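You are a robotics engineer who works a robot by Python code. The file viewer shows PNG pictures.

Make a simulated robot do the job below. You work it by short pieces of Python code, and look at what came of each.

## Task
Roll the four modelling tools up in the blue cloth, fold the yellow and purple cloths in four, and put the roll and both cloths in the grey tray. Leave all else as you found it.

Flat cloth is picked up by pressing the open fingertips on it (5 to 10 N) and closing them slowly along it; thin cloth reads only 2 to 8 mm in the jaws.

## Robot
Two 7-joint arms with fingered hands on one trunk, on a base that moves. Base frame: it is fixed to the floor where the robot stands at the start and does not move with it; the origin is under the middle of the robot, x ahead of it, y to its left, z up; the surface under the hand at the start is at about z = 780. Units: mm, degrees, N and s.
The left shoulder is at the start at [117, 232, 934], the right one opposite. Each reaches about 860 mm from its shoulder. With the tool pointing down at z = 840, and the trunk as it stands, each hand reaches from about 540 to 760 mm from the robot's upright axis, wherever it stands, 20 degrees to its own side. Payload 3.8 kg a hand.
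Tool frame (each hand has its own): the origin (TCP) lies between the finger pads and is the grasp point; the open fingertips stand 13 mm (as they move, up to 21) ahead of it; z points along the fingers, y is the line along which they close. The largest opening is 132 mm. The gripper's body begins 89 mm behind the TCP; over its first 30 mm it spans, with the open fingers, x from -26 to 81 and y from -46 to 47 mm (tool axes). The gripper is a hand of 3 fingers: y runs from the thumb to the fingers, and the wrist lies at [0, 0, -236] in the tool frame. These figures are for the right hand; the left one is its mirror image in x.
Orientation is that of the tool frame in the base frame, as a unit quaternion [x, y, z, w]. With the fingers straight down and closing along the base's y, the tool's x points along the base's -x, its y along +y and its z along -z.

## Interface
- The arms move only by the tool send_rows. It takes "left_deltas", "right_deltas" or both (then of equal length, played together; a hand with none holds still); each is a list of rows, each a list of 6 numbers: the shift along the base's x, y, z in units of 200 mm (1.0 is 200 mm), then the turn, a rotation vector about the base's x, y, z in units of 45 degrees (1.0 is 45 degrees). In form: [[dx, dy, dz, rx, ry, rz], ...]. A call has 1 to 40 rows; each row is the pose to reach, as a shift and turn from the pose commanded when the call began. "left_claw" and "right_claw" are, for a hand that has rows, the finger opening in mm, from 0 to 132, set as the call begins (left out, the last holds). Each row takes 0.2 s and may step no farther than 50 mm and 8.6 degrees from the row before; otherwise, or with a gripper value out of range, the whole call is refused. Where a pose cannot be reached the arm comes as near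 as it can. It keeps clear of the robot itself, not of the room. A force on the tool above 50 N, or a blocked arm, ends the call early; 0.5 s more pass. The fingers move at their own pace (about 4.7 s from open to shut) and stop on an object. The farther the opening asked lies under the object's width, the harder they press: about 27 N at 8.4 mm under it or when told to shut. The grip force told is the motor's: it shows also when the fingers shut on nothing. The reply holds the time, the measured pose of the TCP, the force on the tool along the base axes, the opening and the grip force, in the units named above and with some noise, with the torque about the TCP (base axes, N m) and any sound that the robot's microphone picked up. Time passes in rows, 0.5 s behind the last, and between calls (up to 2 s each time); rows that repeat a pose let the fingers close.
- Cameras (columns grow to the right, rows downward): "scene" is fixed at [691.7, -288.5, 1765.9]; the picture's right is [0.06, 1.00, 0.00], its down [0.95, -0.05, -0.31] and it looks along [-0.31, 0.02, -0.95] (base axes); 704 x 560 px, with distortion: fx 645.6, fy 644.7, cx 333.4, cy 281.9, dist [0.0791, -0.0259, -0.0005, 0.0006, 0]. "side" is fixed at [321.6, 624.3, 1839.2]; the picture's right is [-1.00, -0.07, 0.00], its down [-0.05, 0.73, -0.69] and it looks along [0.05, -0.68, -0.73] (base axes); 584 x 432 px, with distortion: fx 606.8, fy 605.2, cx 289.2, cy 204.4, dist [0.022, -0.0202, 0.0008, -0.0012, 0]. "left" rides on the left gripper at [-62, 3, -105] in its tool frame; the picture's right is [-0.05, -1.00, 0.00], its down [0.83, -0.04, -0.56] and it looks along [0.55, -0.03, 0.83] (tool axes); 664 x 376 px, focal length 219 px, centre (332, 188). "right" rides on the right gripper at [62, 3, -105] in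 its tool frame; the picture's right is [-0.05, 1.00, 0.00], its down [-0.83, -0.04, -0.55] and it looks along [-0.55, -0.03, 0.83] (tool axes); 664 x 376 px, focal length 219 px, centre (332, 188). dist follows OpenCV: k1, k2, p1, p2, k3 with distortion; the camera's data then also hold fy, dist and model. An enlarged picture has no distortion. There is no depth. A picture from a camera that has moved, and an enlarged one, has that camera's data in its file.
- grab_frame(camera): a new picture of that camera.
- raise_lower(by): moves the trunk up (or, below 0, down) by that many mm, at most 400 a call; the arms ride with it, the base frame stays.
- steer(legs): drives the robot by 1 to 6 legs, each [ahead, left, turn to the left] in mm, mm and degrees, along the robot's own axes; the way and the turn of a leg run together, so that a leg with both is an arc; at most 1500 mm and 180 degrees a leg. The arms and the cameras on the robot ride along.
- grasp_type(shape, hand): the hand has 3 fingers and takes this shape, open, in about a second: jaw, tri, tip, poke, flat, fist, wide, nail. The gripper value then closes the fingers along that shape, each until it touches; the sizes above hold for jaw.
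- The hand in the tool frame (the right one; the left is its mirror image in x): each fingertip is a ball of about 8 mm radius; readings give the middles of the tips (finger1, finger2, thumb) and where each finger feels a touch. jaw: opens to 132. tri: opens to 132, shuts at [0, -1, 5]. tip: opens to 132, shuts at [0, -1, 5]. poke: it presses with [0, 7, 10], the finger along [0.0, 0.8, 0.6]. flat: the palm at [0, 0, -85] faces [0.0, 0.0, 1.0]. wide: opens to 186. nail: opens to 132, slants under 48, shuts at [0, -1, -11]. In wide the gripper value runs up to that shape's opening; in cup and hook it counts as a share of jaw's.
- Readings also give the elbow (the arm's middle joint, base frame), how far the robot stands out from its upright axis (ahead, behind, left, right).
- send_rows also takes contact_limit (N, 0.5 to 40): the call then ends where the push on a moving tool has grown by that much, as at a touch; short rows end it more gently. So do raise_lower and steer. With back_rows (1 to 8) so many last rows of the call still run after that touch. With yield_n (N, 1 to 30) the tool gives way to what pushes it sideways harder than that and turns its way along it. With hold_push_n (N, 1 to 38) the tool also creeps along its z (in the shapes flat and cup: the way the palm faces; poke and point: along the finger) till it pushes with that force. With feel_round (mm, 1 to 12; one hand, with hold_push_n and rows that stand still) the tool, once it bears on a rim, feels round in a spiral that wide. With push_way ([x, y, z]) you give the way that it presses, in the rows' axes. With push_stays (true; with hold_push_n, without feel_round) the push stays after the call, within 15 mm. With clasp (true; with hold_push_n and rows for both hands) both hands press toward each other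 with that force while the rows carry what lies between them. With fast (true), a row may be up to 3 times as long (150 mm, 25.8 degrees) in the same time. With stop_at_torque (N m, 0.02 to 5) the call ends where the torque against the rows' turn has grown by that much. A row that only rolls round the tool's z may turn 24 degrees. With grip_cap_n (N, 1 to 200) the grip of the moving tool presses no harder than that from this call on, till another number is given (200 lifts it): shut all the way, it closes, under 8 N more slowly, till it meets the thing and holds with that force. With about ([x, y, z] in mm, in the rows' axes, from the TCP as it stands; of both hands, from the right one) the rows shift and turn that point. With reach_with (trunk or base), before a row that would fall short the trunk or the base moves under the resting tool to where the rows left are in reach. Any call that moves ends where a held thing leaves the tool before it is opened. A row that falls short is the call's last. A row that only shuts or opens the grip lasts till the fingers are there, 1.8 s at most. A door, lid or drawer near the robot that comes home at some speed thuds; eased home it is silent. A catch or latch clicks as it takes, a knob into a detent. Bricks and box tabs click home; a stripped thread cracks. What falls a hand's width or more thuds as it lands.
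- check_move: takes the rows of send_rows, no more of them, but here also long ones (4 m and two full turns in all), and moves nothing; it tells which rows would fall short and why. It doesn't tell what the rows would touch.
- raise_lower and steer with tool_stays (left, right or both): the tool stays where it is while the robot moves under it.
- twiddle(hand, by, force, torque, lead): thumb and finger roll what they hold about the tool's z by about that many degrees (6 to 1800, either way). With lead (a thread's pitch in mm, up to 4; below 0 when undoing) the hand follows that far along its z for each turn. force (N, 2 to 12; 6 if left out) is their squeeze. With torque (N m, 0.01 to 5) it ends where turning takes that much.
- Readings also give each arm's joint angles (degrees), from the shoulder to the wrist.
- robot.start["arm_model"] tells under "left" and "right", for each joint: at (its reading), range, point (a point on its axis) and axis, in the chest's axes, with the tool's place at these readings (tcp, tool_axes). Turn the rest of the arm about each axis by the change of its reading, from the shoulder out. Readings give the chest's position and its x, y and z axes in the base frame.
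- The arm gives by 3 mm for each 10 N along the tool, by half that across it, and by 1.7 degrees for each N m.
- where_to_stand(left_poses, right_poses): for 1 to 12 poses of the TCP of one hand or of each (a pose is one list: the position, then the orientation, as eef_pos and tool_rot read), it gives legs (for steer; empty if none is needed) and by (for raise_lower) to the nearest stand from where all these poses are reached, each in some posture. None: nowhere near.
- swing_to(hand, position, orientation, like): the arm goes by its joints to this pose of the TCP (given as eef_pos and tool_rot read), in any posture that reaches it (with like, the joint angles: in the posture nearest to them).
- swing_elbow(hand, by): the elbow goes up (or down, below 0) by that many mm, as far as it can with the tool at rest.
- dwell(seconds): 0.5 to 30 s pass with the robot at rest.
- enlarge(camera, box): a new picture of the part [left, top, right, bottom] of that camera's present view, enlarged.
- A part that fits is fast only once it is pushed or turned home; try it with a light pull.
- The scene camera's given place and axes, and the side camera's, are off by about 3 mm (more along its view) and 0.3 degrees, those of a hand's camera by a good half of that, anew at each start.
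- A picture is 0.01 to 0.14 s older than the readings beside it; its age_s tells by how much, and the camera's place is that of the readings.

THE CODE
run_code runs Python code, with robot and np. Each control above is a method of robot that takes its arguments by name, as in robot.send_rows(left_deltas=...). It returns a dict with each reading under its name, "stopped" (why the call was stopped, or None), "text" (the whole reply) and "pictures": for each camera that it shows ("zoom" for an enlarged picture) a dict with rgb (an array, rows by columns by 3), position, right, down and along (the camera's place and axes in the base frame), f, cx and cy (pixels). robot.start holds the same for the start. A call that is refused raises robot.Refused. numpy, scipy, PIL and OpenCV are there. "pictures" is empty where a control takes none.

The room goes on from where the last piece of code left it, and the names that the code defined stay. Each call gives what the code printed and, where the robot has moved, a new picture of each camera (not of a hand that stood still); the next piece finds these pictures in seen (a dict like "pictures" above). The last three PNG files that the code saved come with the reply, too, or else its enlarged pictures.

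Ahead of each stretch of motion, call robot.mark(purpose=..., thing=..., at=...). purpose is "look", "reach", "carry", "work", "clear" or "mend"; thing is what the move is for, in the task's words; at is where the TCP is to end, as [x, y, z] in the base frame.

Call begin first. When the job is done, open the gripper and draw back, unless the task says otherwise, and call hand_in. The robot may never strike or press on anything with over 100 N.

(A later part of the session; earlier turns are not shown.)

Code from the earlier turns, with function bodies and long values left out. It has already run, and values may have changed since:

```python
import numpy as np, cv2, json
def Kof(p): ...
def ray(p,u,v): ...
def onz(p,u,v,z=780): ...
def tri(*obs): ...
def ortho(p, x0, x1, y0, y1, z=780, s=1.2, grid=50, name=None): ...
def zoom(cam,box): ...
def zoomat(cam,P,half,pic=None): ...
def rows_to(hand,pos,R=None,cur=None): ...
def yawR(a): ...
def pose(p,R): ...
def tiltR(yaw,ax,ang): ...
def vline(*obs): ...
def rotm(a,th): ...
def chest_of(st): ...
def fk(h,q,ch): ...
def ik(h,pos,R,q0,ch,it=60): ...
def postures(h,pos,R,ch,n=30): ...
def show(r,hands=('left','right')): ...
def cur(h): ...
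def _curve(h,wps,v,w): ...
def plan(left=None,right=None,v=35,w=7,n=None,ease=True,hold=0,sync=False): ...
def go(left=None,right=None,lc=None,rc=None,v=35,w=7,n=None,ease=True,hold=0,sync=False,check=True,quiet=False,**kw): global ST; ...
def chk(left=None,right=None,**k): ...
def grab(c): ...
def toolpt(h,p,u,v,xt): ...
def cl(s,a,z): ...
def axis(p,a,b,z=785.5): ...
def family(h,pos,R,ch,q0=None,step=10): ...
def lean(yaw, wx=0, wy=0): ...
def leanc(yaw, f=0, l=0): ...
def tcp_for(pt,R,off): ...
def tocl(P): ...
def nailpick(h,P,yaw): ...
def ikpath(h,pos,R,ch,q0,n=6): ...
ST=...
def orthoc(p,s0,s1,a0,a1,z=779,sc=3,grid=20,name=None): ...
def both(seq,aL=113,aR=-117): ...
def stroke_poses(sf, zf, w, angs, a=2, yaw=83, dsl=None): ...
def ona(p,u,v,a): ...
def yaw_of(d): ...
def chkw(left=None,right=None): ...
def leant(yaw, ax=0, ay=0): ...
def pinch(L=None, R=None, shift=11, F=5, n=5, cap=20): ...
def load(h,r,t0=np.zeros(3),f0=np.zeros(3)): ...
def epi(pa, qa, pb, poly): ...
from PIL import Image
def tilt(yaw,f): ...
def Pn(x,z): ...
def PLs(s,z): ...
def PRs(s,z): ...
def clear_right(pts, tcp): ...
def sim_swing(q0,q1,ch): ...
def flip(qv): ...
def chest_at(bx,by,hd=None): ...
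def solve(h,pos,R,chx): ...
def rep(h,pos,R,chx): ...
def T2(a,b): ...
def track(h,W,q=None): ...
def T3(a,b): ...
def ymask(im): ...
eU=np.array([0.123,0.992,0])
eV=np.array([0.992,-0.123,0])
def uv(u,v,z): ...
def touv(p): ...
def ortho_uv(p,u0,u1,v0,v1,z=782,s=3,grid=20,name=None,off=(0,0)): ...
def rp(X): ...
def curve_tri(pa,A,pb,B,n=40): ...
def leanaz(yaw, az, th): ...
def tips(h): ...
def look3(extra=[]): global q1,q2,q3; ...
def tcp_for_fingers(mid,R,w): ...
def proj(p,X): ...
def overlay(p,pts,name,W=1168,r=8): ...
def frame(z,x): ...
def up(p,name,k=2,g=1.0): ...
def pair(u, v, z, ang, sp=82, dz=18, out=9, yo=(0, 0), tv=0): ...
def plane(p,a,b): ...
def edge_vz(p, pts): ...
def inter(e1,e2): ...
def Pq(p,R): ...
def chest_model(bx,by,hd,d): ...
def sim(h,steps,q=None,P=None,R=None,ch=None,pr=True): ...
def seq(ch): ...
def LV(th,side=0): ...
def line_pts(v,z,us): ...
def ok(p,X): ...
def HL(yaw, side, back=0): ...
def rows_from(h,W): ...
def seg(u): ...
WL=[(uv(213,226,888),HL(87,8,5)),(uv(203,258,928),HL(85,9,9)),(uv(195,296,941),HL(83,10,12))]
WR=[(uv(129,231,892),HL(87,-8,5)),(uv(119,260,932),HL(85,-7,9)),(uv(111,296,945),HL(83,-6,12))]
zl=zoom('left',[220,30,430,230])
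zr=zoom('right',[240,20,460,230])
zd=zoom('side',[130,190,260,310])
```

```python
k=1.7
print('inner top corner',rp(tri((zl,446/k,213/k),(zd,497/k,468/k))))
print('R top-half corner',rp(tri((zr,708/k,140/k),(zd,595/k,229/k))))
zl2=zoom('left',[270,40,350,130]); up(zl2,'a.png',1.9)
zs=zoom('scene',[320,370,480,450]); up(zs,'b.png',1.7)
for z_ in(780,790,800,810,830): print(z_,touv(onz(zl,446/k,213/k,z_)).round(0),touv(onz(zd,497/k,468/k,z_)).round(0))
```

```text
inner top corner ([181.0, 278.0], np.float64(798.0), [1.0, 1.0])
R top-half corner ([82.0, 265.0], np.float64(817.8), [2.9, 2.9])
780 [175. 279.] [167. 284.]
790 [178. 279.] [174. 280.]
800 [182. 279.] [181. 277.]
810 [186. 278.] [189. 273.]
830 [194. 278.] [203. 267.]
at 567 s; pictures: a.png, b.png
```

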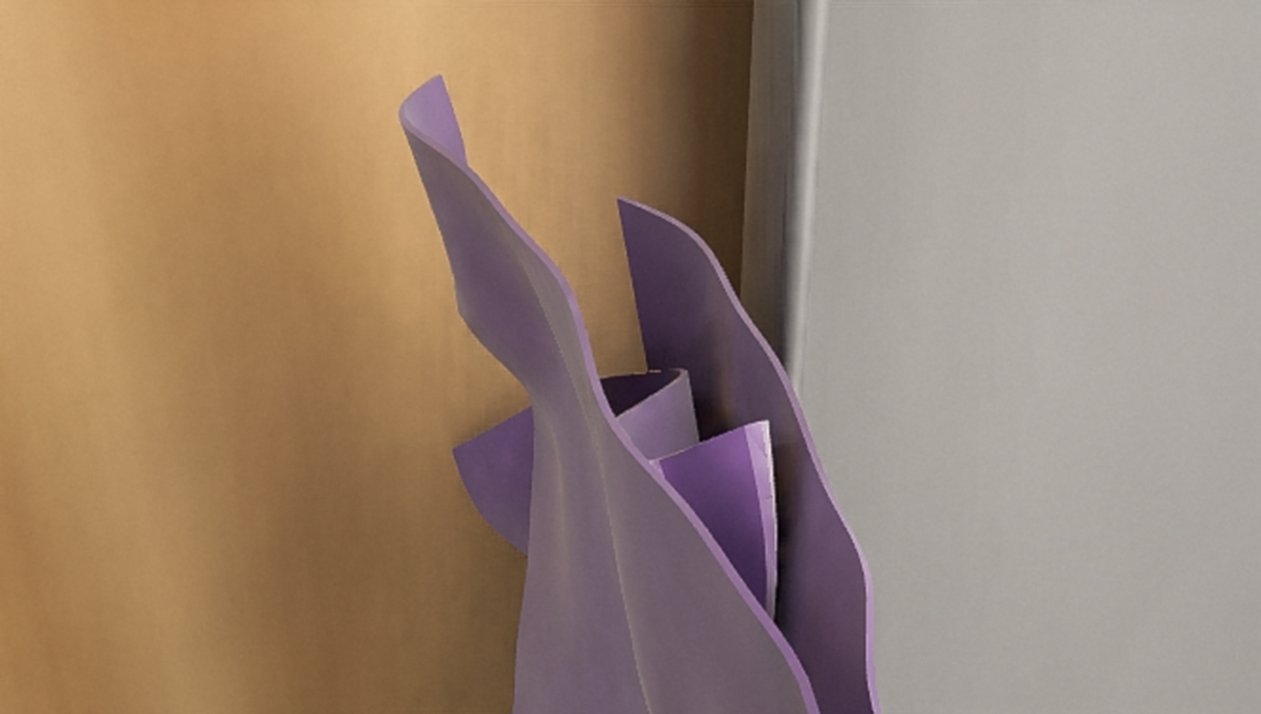

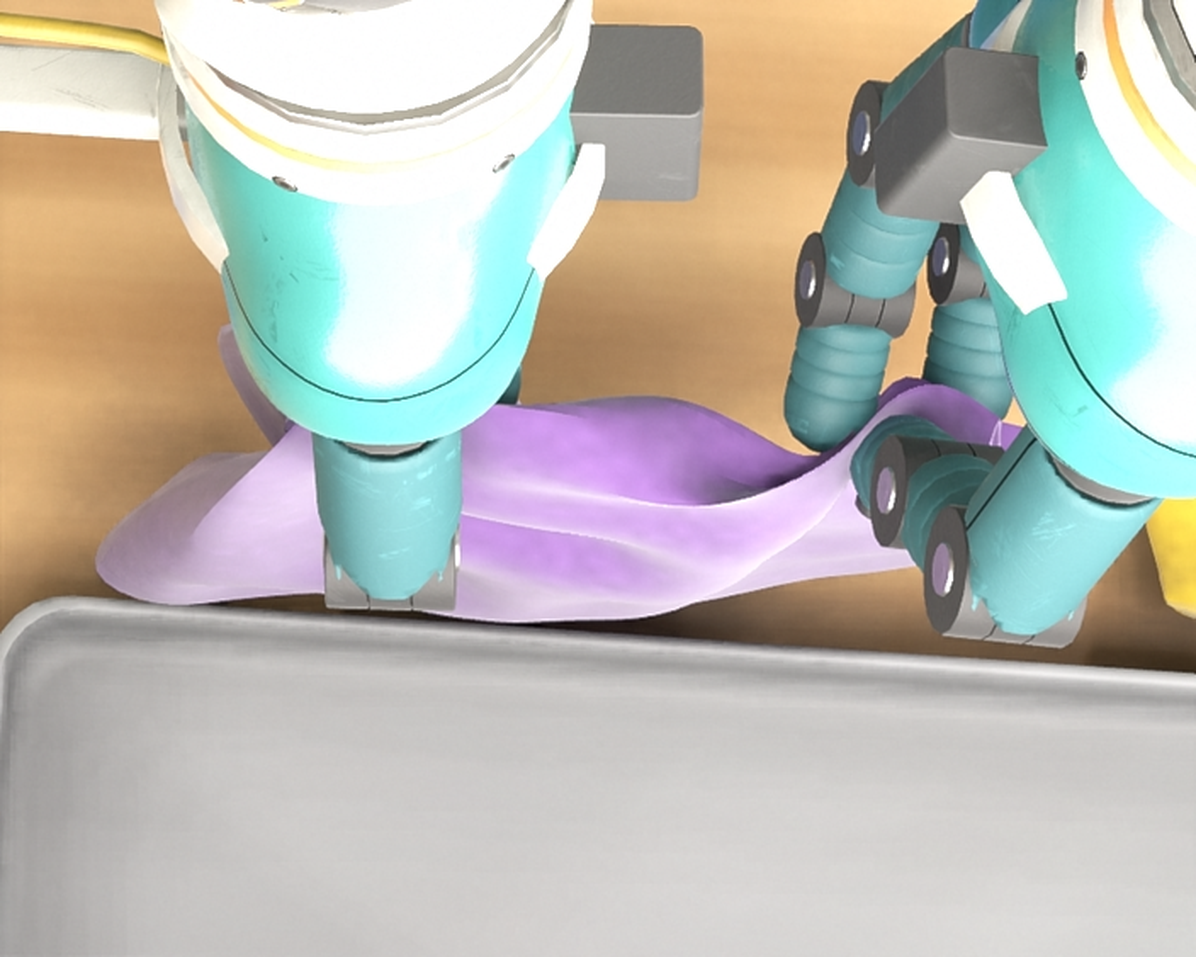

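```python
k=1.9
def onsphere(p,x,y,C,Rr):
    o,d=ray(p,x,y); d=d/np.linalg.norm(d); b=(C-o)@d; D=b*b-((C-o)@(C-o)-Rr*Rr)
    if D<0: return None
    return [np.r_[touv(o+d*t),(o+d*t)[2]].round(0) for t in (b-np.sqrt(D),b+np.sqrt(D))]
CR=cur('right')[0]+[0,0,-10]; CL=cur('left')[0]+[0,0,-10]
print('outer top corner',onsphere(zl2,441/k,76/k,CL,106))
print('outer bottom corner',onsphere(zl2,620/k,200/k,CL,80))
print('inner top corner',onsphere(zl2,454/k,450/k,CR,np.hypot(88,132)))
print('inner fold a',onsphere(zl2,683/k,372/k,CR,115))
print('inner fold b',onsphere(zl2,768/k,422/k,CR,115))
for z_ in(820,850,880,910): print(z_,touv(onz(zl2,683/k,372/k,z_)).round(0),touv(onz(zl2,768/k,422/k,z_)).round(0))
zr2=zoom('right',[290,150,400,300]); up(zr2,'a.png',1.9)
zd2=zoom('side',[165,195,235,275]); up(zd2,'b.png',1.9)
```

```text
outer top corner [array([ 267.,  272., 1005.]), array([231., 279., 832.])]
outer bottom corner [array([258., 278., 976.]), array([227., 293., 857.])]
inner top corner [array([257., 272., 991.]), array([180., 279., 793.])]
inner fold a None
inner fold b None
820 [199. 305.] [193. 316.]
850 [209. 300.] [204. 309.]
880 [220. 295.] [216. 303.]
910 [230. 291.] [227. 297.]
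at 567 s; pictures: a.png, b.png
```

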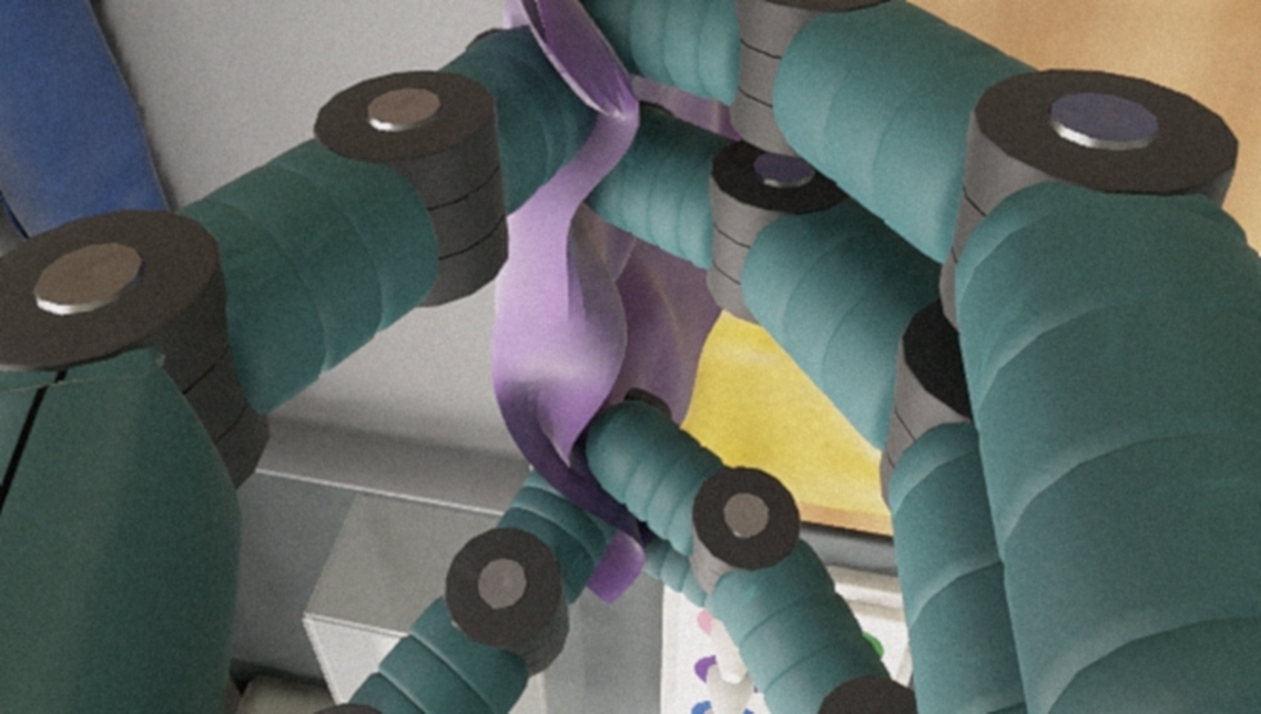

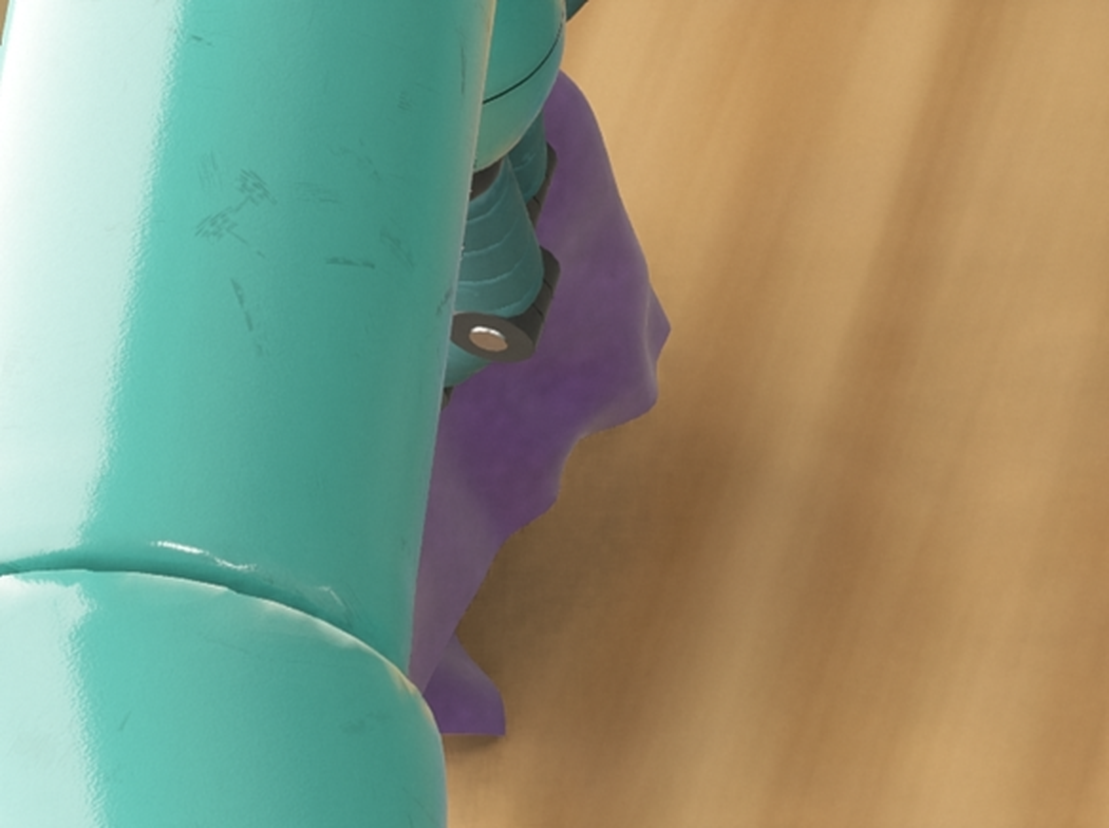

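```python
def PR(u,v,z,al,sp=84,dz=3,out=(9,-7),back=0,yo=(0,0)):
    # hand pair; al: turn (deg, CCW) from 'left hand at +u, thumbs far'
    a=np.radians(al); e=np.array([np.cos(a),-np.sin(a)])
    return (uv(u+e[0]*sp/2,v+e[1]*sp/2,z-dz),HL(83+al+yo[0],out[0],back)),(uv(u-e[0]*sp/2,v-e[1]*sp/2,z),HL(83+al+yo[1],out[1],back))
al=25; d_=np.array([np.sin(np.radians(al)),np.cos(np.radians(al))]); Me=np.array([160,215]); M0=Me-132*d_
B=[PR(140,220,950,8,back=0),PR(115,130,948,19,back=-14),PR(*M0,934,al,back=-20)]
S=[PR(*(M0+s*d_),z,al,back=b) for s,z,b in((10,922,-20),(30,908,-18),(60,892,-14),(90,870,-10),(115,843,-5),(132,815,-1))]
track('left',[p[0] for p in B+S]); track('right',[p[1] for p in B+S])
chkw([p[0] for p in B+S],[p[1] for p in B+S])
# the later pick at the first fold
e_=np.array([np.cos(np.radians(al)),-np.sin(np.radians(al))]); Mp=Me+(45-75)*d_-52*e_
K=PR(*Mp,795,al-90,sp=88,out=(7,-7),back=-3)
sim('left',[('lay',*S[-1][0],None),('up',S[-1][0][0]+[30,10,70],S[-1][0][1],None),('pick',*K[0],None)]); sim('right',[('lay',*S[-1][1],None),('up',S[-1][1][0]+[30,10,70],S[-1][1][1],None),('pick',*K[1],None)])
print(Mp)
```

```text
l [ 514. -150.  947.] err 0.0 [139, 35, -72, 86, -73, 90, 95] elb [ 507.  180. 1124.] 
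l [ 413. -165.  945.] err 0.0 [137, 34, -69, 95, -63, 85, 117] elb [ 508.  173. 1116.] 
l [ 373. -172.  931.] err 0.0 [135, 34, -69, 101, -63, 78, 127] elb [ 512.  173. 1105.] 
l [ 383. -169.  919.] err 0.0 [134, 34, -69, 101, -64, 77, 126] elb [ 515.  179. 1097.] 
l [ 402. -163.  905.] err 0.0 [133, 35, -71, 101, -66, 78, 124] elb [ 518.  185. 1092.] 
l [ 431. -154.  889.] err 0.1 [132, 37, -73, 100, -69, 78, 122] elb [ 519.  193. 1090.] 
l [ 459. -145.  867.] err 0.1 [131, 38, -76, 100, -73, 78, 120] elb [ 522.  200. 1085.] 
l [ 483. -137.  840.] err 0.1 [131, 38, -79, 101, -79, 77, 120] elb [ 523.  202. 1079.] 
l [ 499. -132.  812.] err 0.1 [129, 38, -82, 101, -84, 76, 121] elb [ 525.  201. 1070.] 
r [ 515. -234.  950.] err 0.0 [124, 73, -61, 103, -68, 102, 51] elb [ 316. -465. 1089.] clr 130
r [ 431. -247.  948.] err 0.0 [123, 76, -61, 109, -56, 110, 47] elb [ 302. -476. 1088.] clr 117
r [ 399. -252.  934.] err 0.1 [121, 77, -62, 113, -53, 113, 44] elb [ 301. -479. 1082.] clr 115
r [ 409. -249.  922.] err 0.0 [120, 75, -63, 112, -55, 112, 43] elb [ 308. -475. 1076.] clr 121
r [ 428. -243.  908.] err 0.0 [119, 73, -63, 110, -59, 110, 42] elb [ 316. -470. 1070.] clr 128
r [ 456. -234.  892.] err 0.0 [117, 71, -63, 108, -64, 107, 40] elb [ 326. -464. 1062.] clr 136
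r [ 485. -225.  870.] err 0.0 [116, 69, -64, 105, -69, 103, 38] elb [ 335. -458. 1052.] clr 143
r [ 509. -217.  843.] err 0.1 [113, 68, -65, 105, -75, 97, 36] elb [ 338. -458. 1039.] clr 144
r [ 525. -212.  815.] err 0.1 [110, 67, -65, 106, -80, 91, 36] elb [ 338. -459. 1025.] clr 143
every row is in reach
l lay       err 0.0 sw 439 [128, 37, -80, 101, -85, 78, 121] elb [ 526.  201. 1062.] 
l up        err 0.1 sw 461 [133, 40, -76, 95, -78, 84, 113] elb [ 521.  213. 1095.] 
l pick      err 0.0 sw 586 [127, 11, -77, 51, -80, 92, 6] elb [ 481.   65. 1024.] 
r lay       err 0.0 sw 420 [111, 68, -67, 106, -79, 90, 36] elb [ 337. -459. 1030.] clr 141
r up        err 0.2 sw 460 [119, 63, -65, 96, -75, 98, 33] elb [ 359. -433. 1059.] clr 146
r pick      err 0.0 sw 318 [109, 84, -71, 130, -86, 78, 133] elb [ 262. -508. 1051.] clr 79
[100.19344722 209.786916  ]
at 567 s; pictures: scene, side
```

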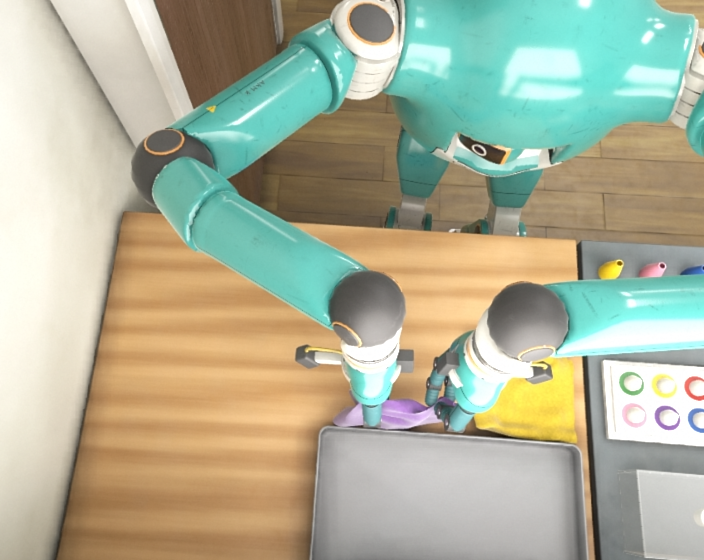

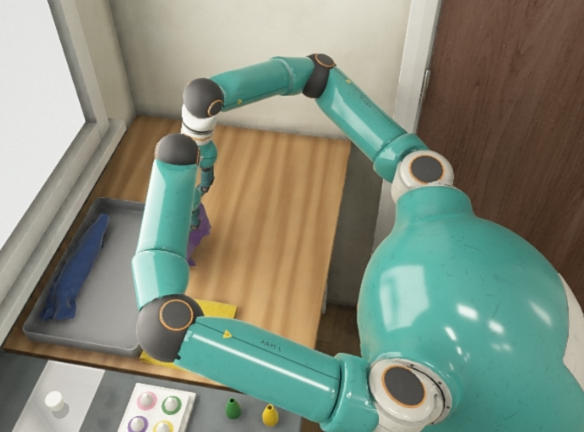

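```python
for al,Me in((12,(170,230)),(20,(165,225))):
    Me=np.array(Me); a=np.radians(al); d_=np.array([np.sin(a),np.cos(a)]); e_=np.array([np.cos(a),-np.sin(a)]); M0=Me-132*d_
    B=[PR(145,220,950,al*.3,back=2),PR(M0[0]+3,M0[1]+35,948,al*.8,back=-9),PR(*M0,934,al,back=-13)]
    S=[PR(*(M0+s*d_),z,al,back=b) for s,z,b in((10,922,-13),(30,908,-13),(60,892,-11),(90,870,-8),(115,843,-4),(132,815,-1))]
    Mp=Me-30*d_-52*e_; K=PR(*Mp,795,al-90,sp=88,out=(7,-7),back=-3); print(al,Mp)
    sim('right',[('b',*B[1][1],None),('b',*B[2][1],None),('lay',*S[-1][1],None),('up',S[-1][1][0]+[30,10,70],S[-1][1][1],None),('pick',*K[1],None),('lift',*PR(Mp[0]+20,Mp[1]+10,900,al-60,back=0)[1],None),('lift',*PR(140,280,945,al-25,back=8)[1],None)])
    sim('left',[('pick',*K[0],None),('lift',*PR(Mp[0]+20,Mp[1]+10,900,al-60,back=0)[0],None)])
```

```text
12 [112.89897404 211.4669799 ]
r b         err 0.0 sw 390 [124, 76, -60, 113, -57, 104, 59] elb [ 301. -475. 1092.] clr 117
r b         err 0.0 sw 368 [122, 78, -60, 119, -54, 103, 60] elb [ 294. -481. 1088.] clr 110
r lay       err 0.0 sw 420 [111, 67, -67, 106, -80, 89, 49] elb [ 340. -457. 1030.] clr 114
r up        err 0.2 sw 460 [120, 63, -65, 96, -76, 97, 47] elb [ 361. -431. 1059.] clr 148
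r pick      err 0.0 sw 312 [111, 80, -72, 131, -89, 80, 152] elb [ 284. -496. 1048.] clr 98
r lift      err 0.0 sw 359 [121, 79, -65, 121, -74, 92, 116] elb [ 292. -484. 1085.] clr 98
r lift      err 0.0 sw 432 [124, 72, -63, 103, -79, 96, 71] elb [ 321. -461. 1089.] clr 111
l pick      err 0.0 sw 591 [128, 9, -78, 47, -80, 94, -9] elb [ 476.   58. 1026.] 
l lift      err 0.0 sw 553 [133, 25, -72, 66, -73, 95, 27] elb [ 506.  132. 1081.] 
20 [105.87537942 214.59426883]
r b         err 0.0 sw 396 [123, 78, -60, 112, -58, 106, 50] elb [ 293. -482. 1091.] clr 109
r b         err 0.0 sw 374 [121, 79, -60, 117, -55, 106, 49] elb [ 288. -486. 1087.] clr 104
r lay       err 0.0 sw 424 [111, 67, -67, 105, -80, 90, 40] elb [ 341. -456. 1028.] clr 110
r up        err 0.2 sw 464 [119, 62, -65, 94, -75, 98, 38] elb [ 362. -430. 1057.] clr 149
r pick      err 0.0 sw 319 [109, 82, -71, 129, -87, 79, 140] elb [ 272. -503. 1048.] clr 88
r lift      err 0.0 sw 368 [120, 80, -64, 119, -74, 92, 105] elb [ 286. -488. 1081.] clr 89
r lift      err 0.0 sw 441 [123, 72, -62, 101, -78, 96, 61] elb [ 323. -461. 1086.] clr 106
l pick      err 0.0 sw 590 [128, 10, -78, 48, -79, 93, -1] elb [ 478.   61. 1026.] 
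l lift      err 0.0 sw 549 [133, 26, -73, 67, -74, 93, 36] elb [ 507.  134. 1082.]
at 567 s; pictures: none, as the robot has not moved
```

```python
al=12; Me=np.array((168,230)); a=np.radians(al); d_=np.array([np.sin(a),np.cos(a)]); e_=np.array([np.cos(a),-np.sin(a)]); M0=Me-134*d_
B=[PR(148,225,950,al*.3,back=3),PR(M0[0]+2,M0[1]+30,949,al*.8,back=-8),PR(*M0,938,al,back=-12)]
S=[PR(*(M0+s*d_),z,al,back=b) for s,z,b in((10,924,-12),(31,909,-12),(61,892,-10),(91,870,-7),(116,843,-4),(134,815,-1))]
robot.mark(purpose='mend',thing='purple cloth',at=[float(x) for x in S[-1][1][0]])
r=go(left=[p[0] for p in B],right=[p[1] for p in B],v=22,sync=True,hold=1)
r=go(left=[p[0] for p in S],right=[p[1] for p in S],v=14,sync=True)
up(zoom('left',[110,50,430,290]),'a.png',1.7); up(zoom('right',[250,0,570,270]),'b.png',1.7); up(zoom('side',[170,210,300,320]),'c.png',1.7)
```

```text
t 569.9 stopped None
left pos [390.5, -135.4, 935.2] z [-0.2  -0.17 -0.97] y [-0.97 -0.07  0.21] w 0.0 gf 19.8 F [-0.3, -0.3, -0.5] elb [511.0, 191.1, 1119.0] q [137, 37, -69, 103, -62, 83, 115]
right pos [397.6, -218.3, 938.3] z [-0.22  0.1  -0.97] y [-0.97 -0.1   0.21] w 0.0 gf 20.6 F [-0.3, 0.1, -0.4] elb [290.1, -483.0, 1090.1] q [122, 79, -59, 119, -53, 103, 60]
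  >> ["left joints allow a turn about the tool's z of: [290.0, -80.0]", "right joints allow a turn about the tool's z of: [120.0, -240.0]", 'stops so far: 2']
t 573.3 stopped None
left pos [524.5, -123.8, 811.1] z [ 0.   -0.16 -0.99] y [-1.   -0.09  0.01] w 0.0 gf 20.0 F [-0.2, -0.2, -0.2] elb [526.9, 213.1, 1061.1] q [127, 39, -81, 97, -83, 77, 102]
right pos [531.4, -207.8, 814.2] z [-0.03  0.12 -0.99] y [-1.   -0.09  0.02] w 0.0 gf 20.4 F [-0.4, 0.2, -0.4] elb [339.0, -456.9, 1030.1] q [111, 67, -67, 106, -80, 89, 49]
  >> ["left joints allow a turn about the tool's z of: [270.0, -70.0]", "right joints allow a turn about the tool's z of: [120.0, -220.0]", 'stops so far: 2']
at 573 s; pictures: scene, right, left, side, a.png, b.png, c.png
```

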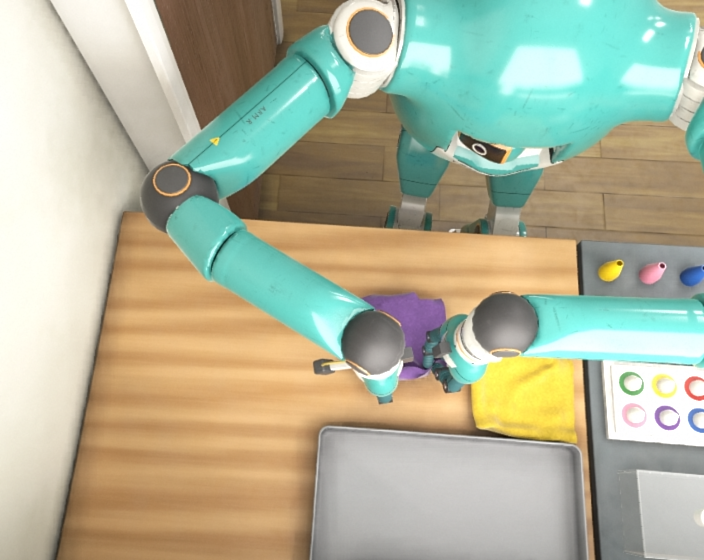

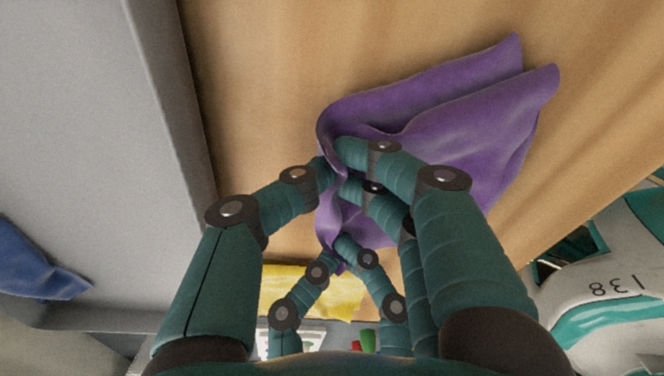

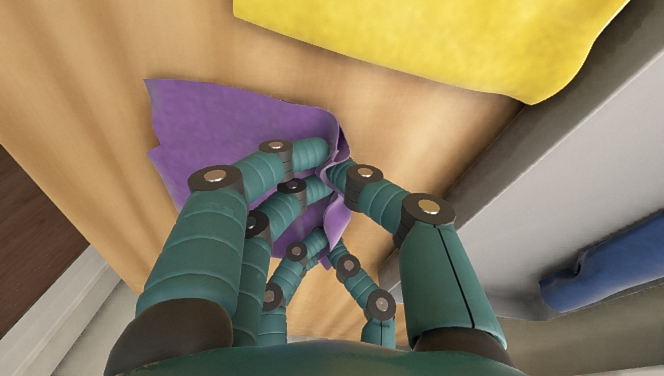

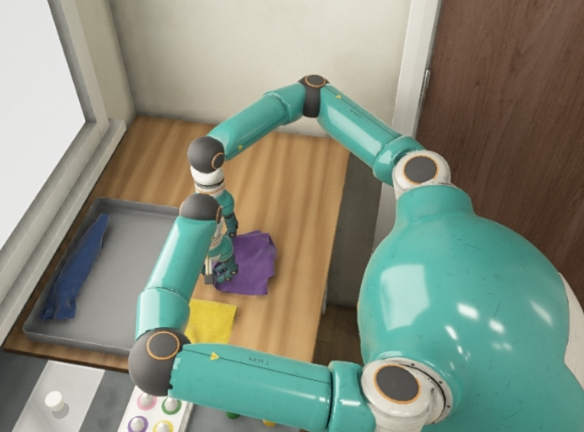

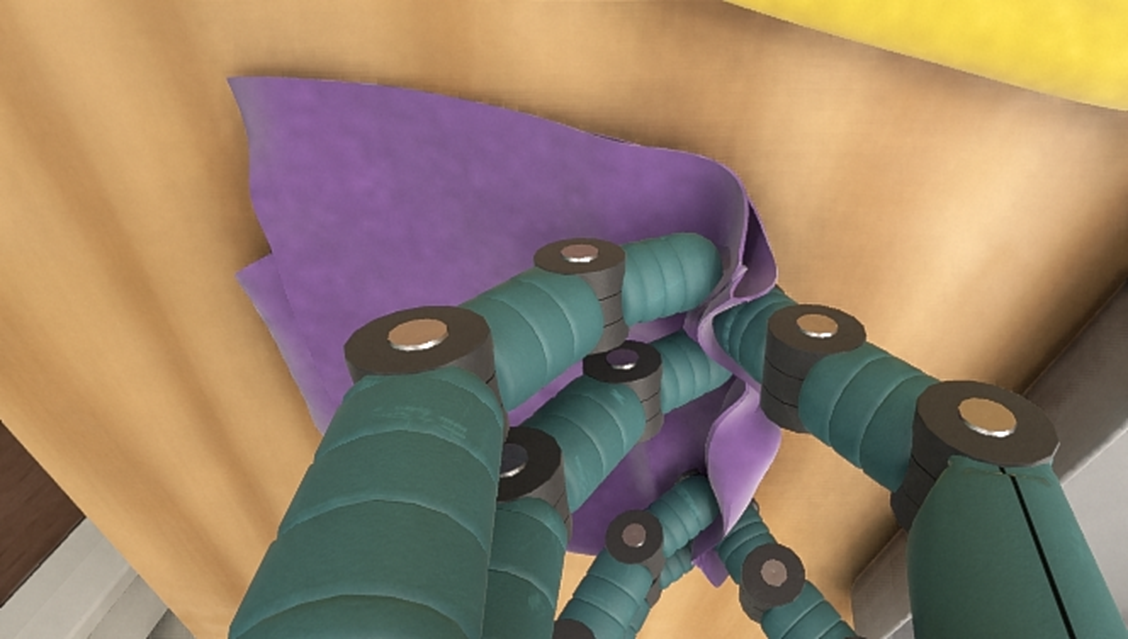

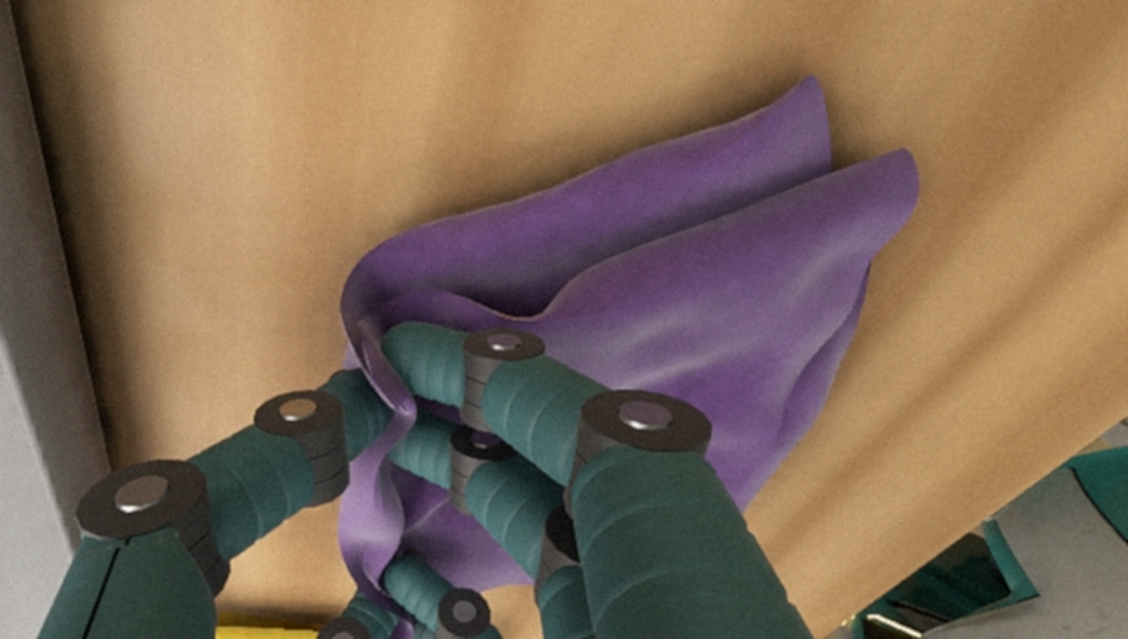

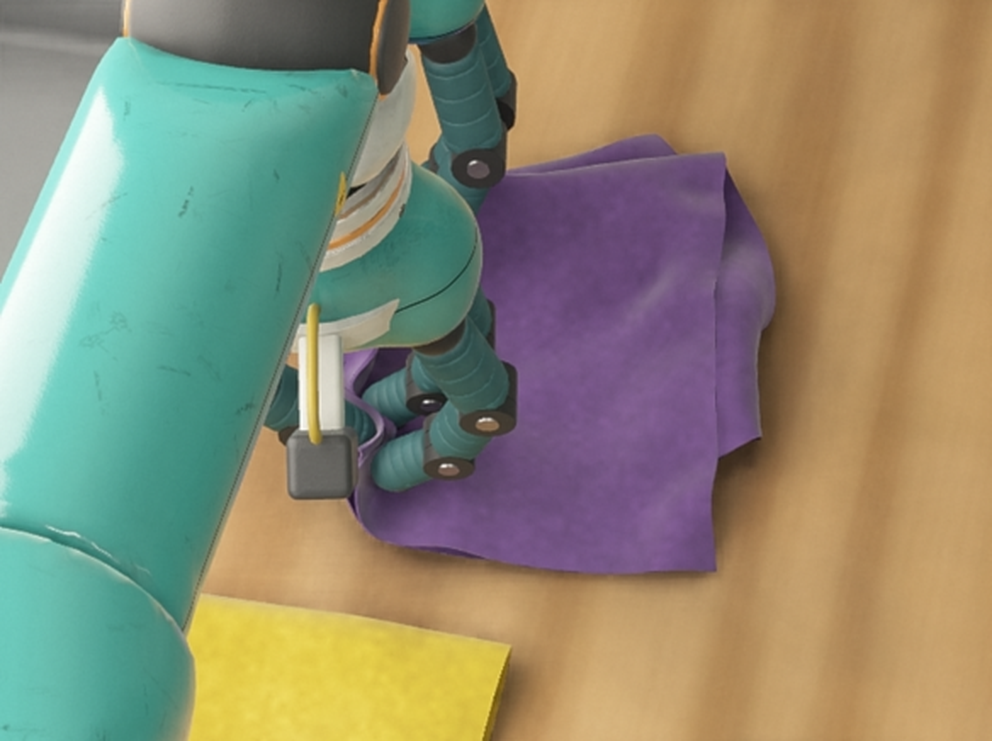

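```python
pl0,Rl=cur('left'); pr0,Rr=cur('right'); D=d_[0]*eU+d_[1]*eV
WL=[(np.r_[(pl0+D*s)[:2],z],Rl) for s,z in((7,809),(21,810),(35,816),(46,836))]
WR=[(np.r_[(pr0+D*s)[:2],z],Rr) for s,z in((2,813),(10,814),(21,820),(30,840))]
robot.mark(purpose='clear',thing='purple cloth',at=[float(x) for x in WR[-1][0]])
r=go(left=WL,right=WR,lc=34,rc=34,v=7,sync=True,ease=False,quiet=True)
T=[PR(165,262,880,0,sp=96,back=0),PR(135,235,886,-40,sp=98,back=-2,out=(8,-7)),PR(116,215,868,-78,sp=94,back=-3,out=(8,-7))]
track('right',[p[1] for p in T])
robot.mark(purpose='mend',thing='purple cloth',at=[float(x) for x in T[-1][1][0]])
r=go(left=[p[0] for p in T],right=[p[1] for p in T],v=25,w=7.5,sync=True)
up(zoom('side',[170,210,300,320]),'c.png',1.7)
```

```text
r [ 553. -220.  880.] err 0.1 [117, 68, -64, 100, -77, 94, 57] elb [ 339. -454. 1059.] clr 146
r [ 493. -232.  886.] err 0.0 [118, 79, -64, 117, -75, 90, 103] elb [ 291. -487. 1075.] clr 105
r [ 460. -219.  868.] err 0.0 [119, 81, -67, 128, -78, 87, 150] elb [ 282. -492. 1080.] clr 98
t 578.7 stopped None
left pos [553.9, -210.8, 864.7] z [-0.14  0.05 -0.99] y [-0.08  0.99  0.06] w 34.9 gf 0.2 F [-0.4, -0.2, -0.5] elb [465.8, 50.0, 1063.0] q [135, 9, -74, 40, -77, 101, -12]
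right pos [459.9, -219.4, 868.4] z [ 0.12  0.06 -0.99] y [-0.09  0.99  0.05] w 35.6 gf 0.1 F [-0.2, 0.5, -0.8] elb [281.0, -491.0, 1080.9] q [121, 81, -68, 128, -78, 86, 150]
  >> ["left joints allow a turn about the tool's z of: [160.0, -190.0]", "right joints allow a turn about the tool's z of: [20.0, -320.0]", 'stops so far: 2']
at 579 s; pictures: scene, right, left, side, c.png
```

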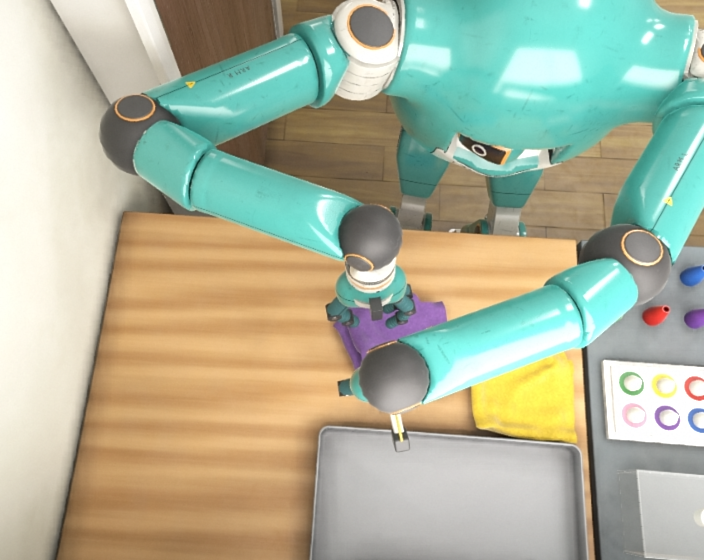

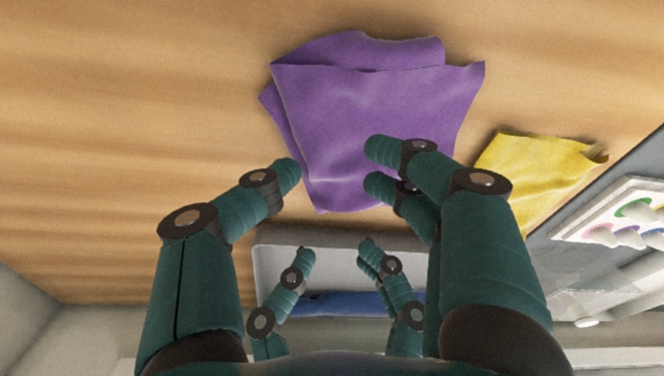

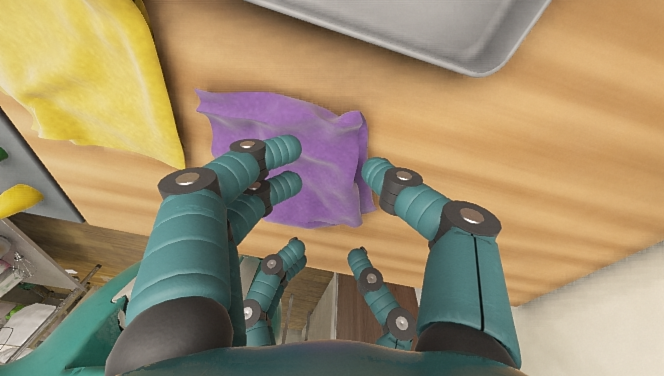

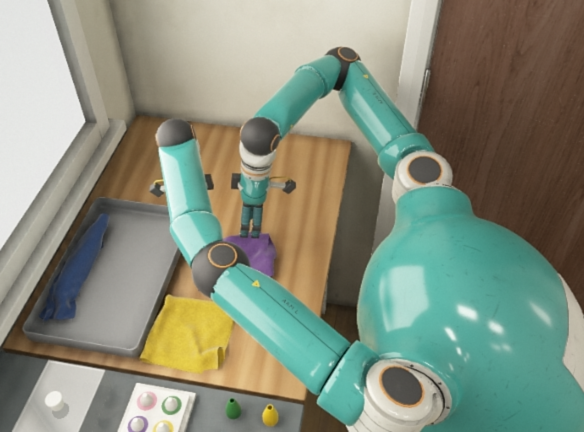

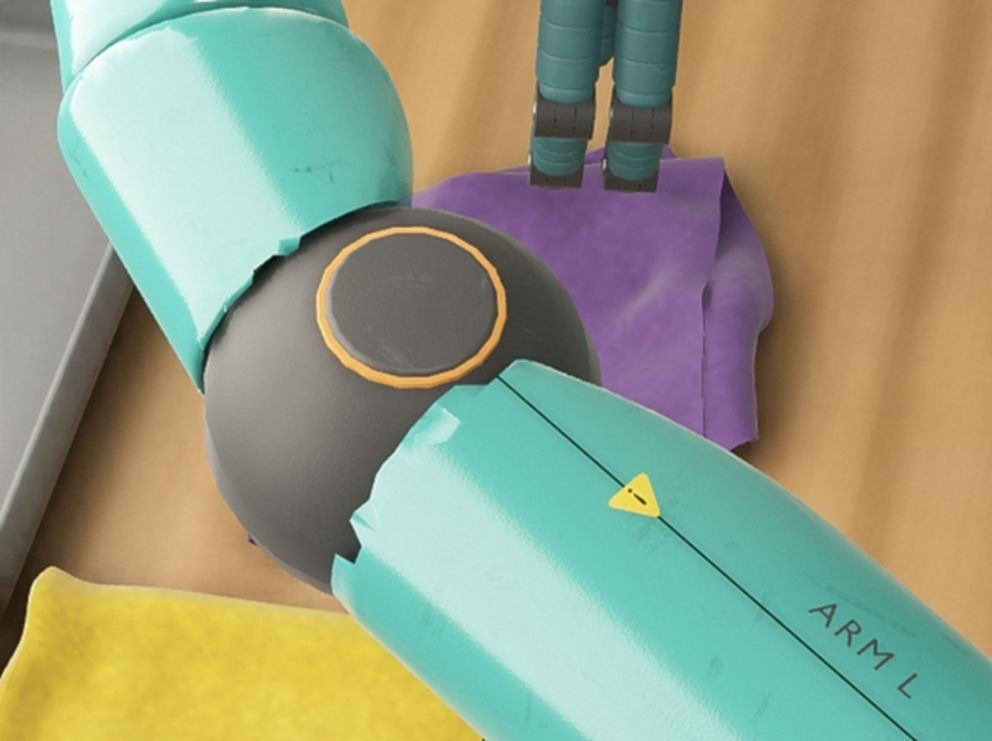

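```python
zr=zoom('right',[240,10,510,230]); zl=zoom('left',[180,70,410,250])
a=ortho_uv(zr,30,260,80,300,z=785,s=3.1,grid=20); b=ortho_uv(zl,30,260,80,300,z=785,s=3.1,grid=20)
Image.fromarray(np.hstack([a,b])).save('a.png'); up(zr,'b.png',1.8); up(zl,'c.png',1.8)
```

```text
at 579 s; pictures: a.png, b.png, c.png
```

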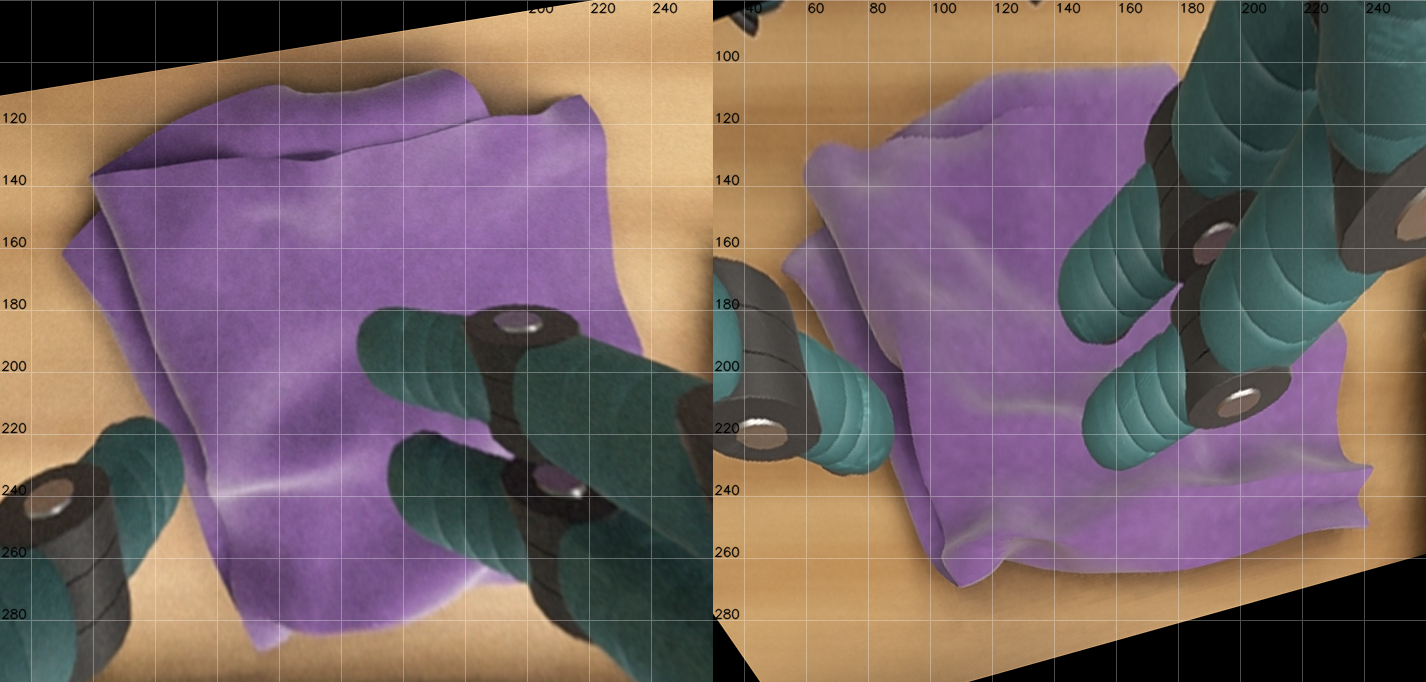

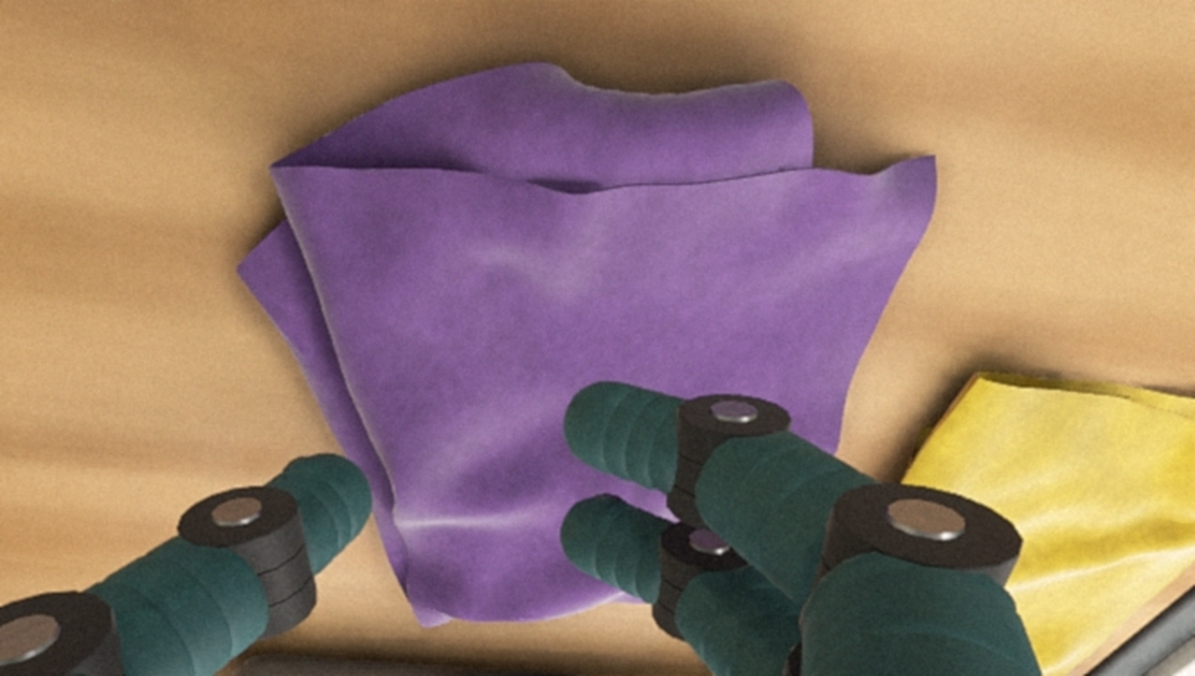

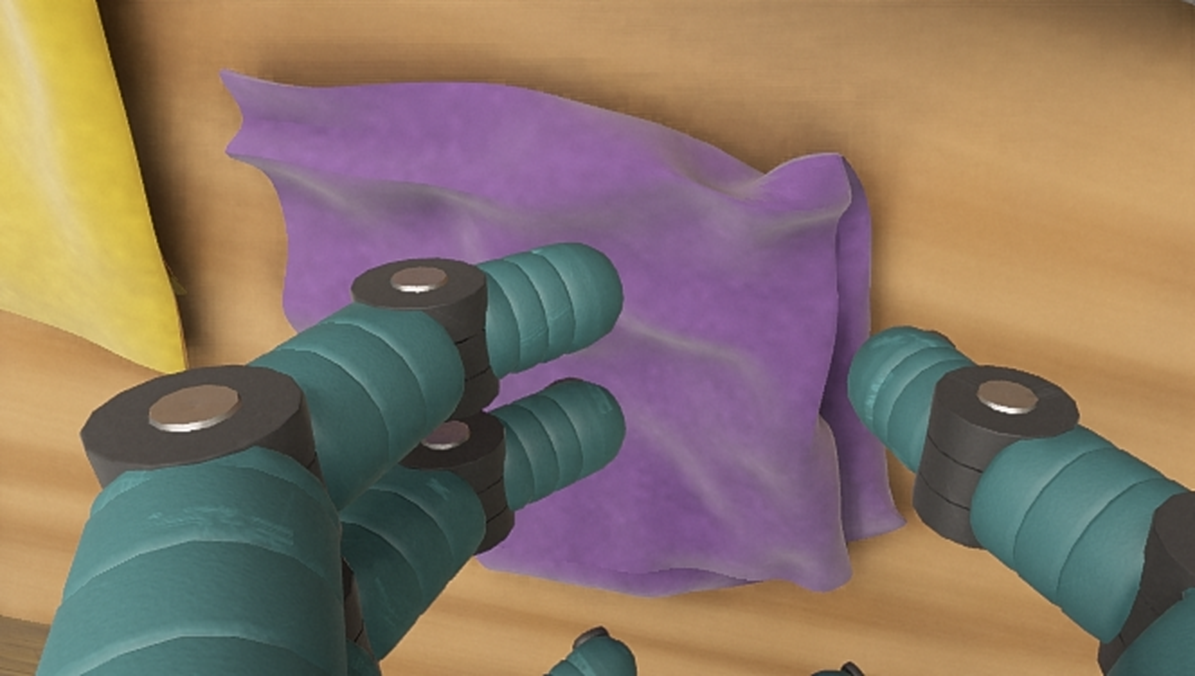

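```python
RL=HL(16,9,-3); RR=HL(16,-6,-3)
WL=[(uv(111,250,832),RL),(uv(110,247,815),RL)]; WR=[(uv(82,168,835),RR),(uv(78,168,817),RR)]
track('left',WL+[(uv(110,247,794),RL)]); track('right',WR+[(uv(78,168,796),RR)])
r=go(left=WL,right=WR,lc=31,rc=42,v=16,sync=True)
o=fk('right',np.array(ST['right_joint angles'],float),chest_of(ST)); print('clr',clear_right(o[2],o[0]))
zr=zoom('right',[220,20,520,260]); zl=zoom('left',[180,50,460,270])
a=ortho_uv(zr,20,150,110,230,z=783,s=5,grid=10); b=ortho_uv(zl,50,180,180,300,z=783,s=5,grid=10)
Image.fromarray(np.hstack([a,b])).save('a.png'); up(zr,'b.png',1.6); up(zl,'c.png',1.6)
for h in('left','right'): print([np.r_[touv(t),t[2]].round(0) for t in tips(h)])
```

```text
l [ 541. -225.  832.] err 0.1 [131, 9, -75, 43, -77, 97, 1] elb [ 470.   51. 1044.] 
l [ 538. -225.  815.] err 0.0 [130, 9, -75, 45, -78, 95, 2] elb [ 472.   53. 1035.] 
l [ 538. -225.  794.] err 0.0 [128, 9, -76, 46, -79, 93, 2] elb [ 473.   54. 1023.] 
r [ 456. -243.  835.] err 0.2 [115, 85, -70, 128, -80, 83, 134] elb [ 261. -505. 1068.] clr 80
r [ 455. -247.  817.] err 0.0 [113, 85, -71, 129, -82, 81, 134] elb [ 259. -507. 1062.] clr 78
r [ 455. -247.  796.] err 0.0 [110, 85, -72, 129, -85, 78, 134] elb [ 260. -508. 1054.] clr 79
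t 580.0 stopped None
left pos [537.7, -225.4, 814.9] z [-0.17 -0.   -0.99] y [-0.27  0.96  0.04] w 30.6 gf 0.0 F [-0.4, -0.2, -0.4] elb [473.9, 54.9, 1034.1] q [130, 9, -75, 46, -78, 95, 2]
right pos [455.7, -248.0, 816.3] z [ 0.09  0.08 -0.99] y [-0.28  0.96  0.06] w 42.5 gf 0.1 F [-0.4, 0.1, -0.5] elb [257.8, -508.2, 1060.0] q [112, 85, -70, 129, -82, 81, 133]
  >> ["left joints allow a turn about the tool's z of: [170.0, -170.0]", "right joints allow a turn about the tool's z of: [40.0, -300.0]", 'stops so far: 2']
clr 77.55199950735437
[array([137., 247., 809.]), array([127., 225., 811.]), array([ 87., 257., 809.])]
[array([ 99., 147., 812.]), array([110., 169., 814.]), array([ 50., 181., 811.])]
at 580 s; pictures: scene, right, left, side, a.png, b.png, c.png
```

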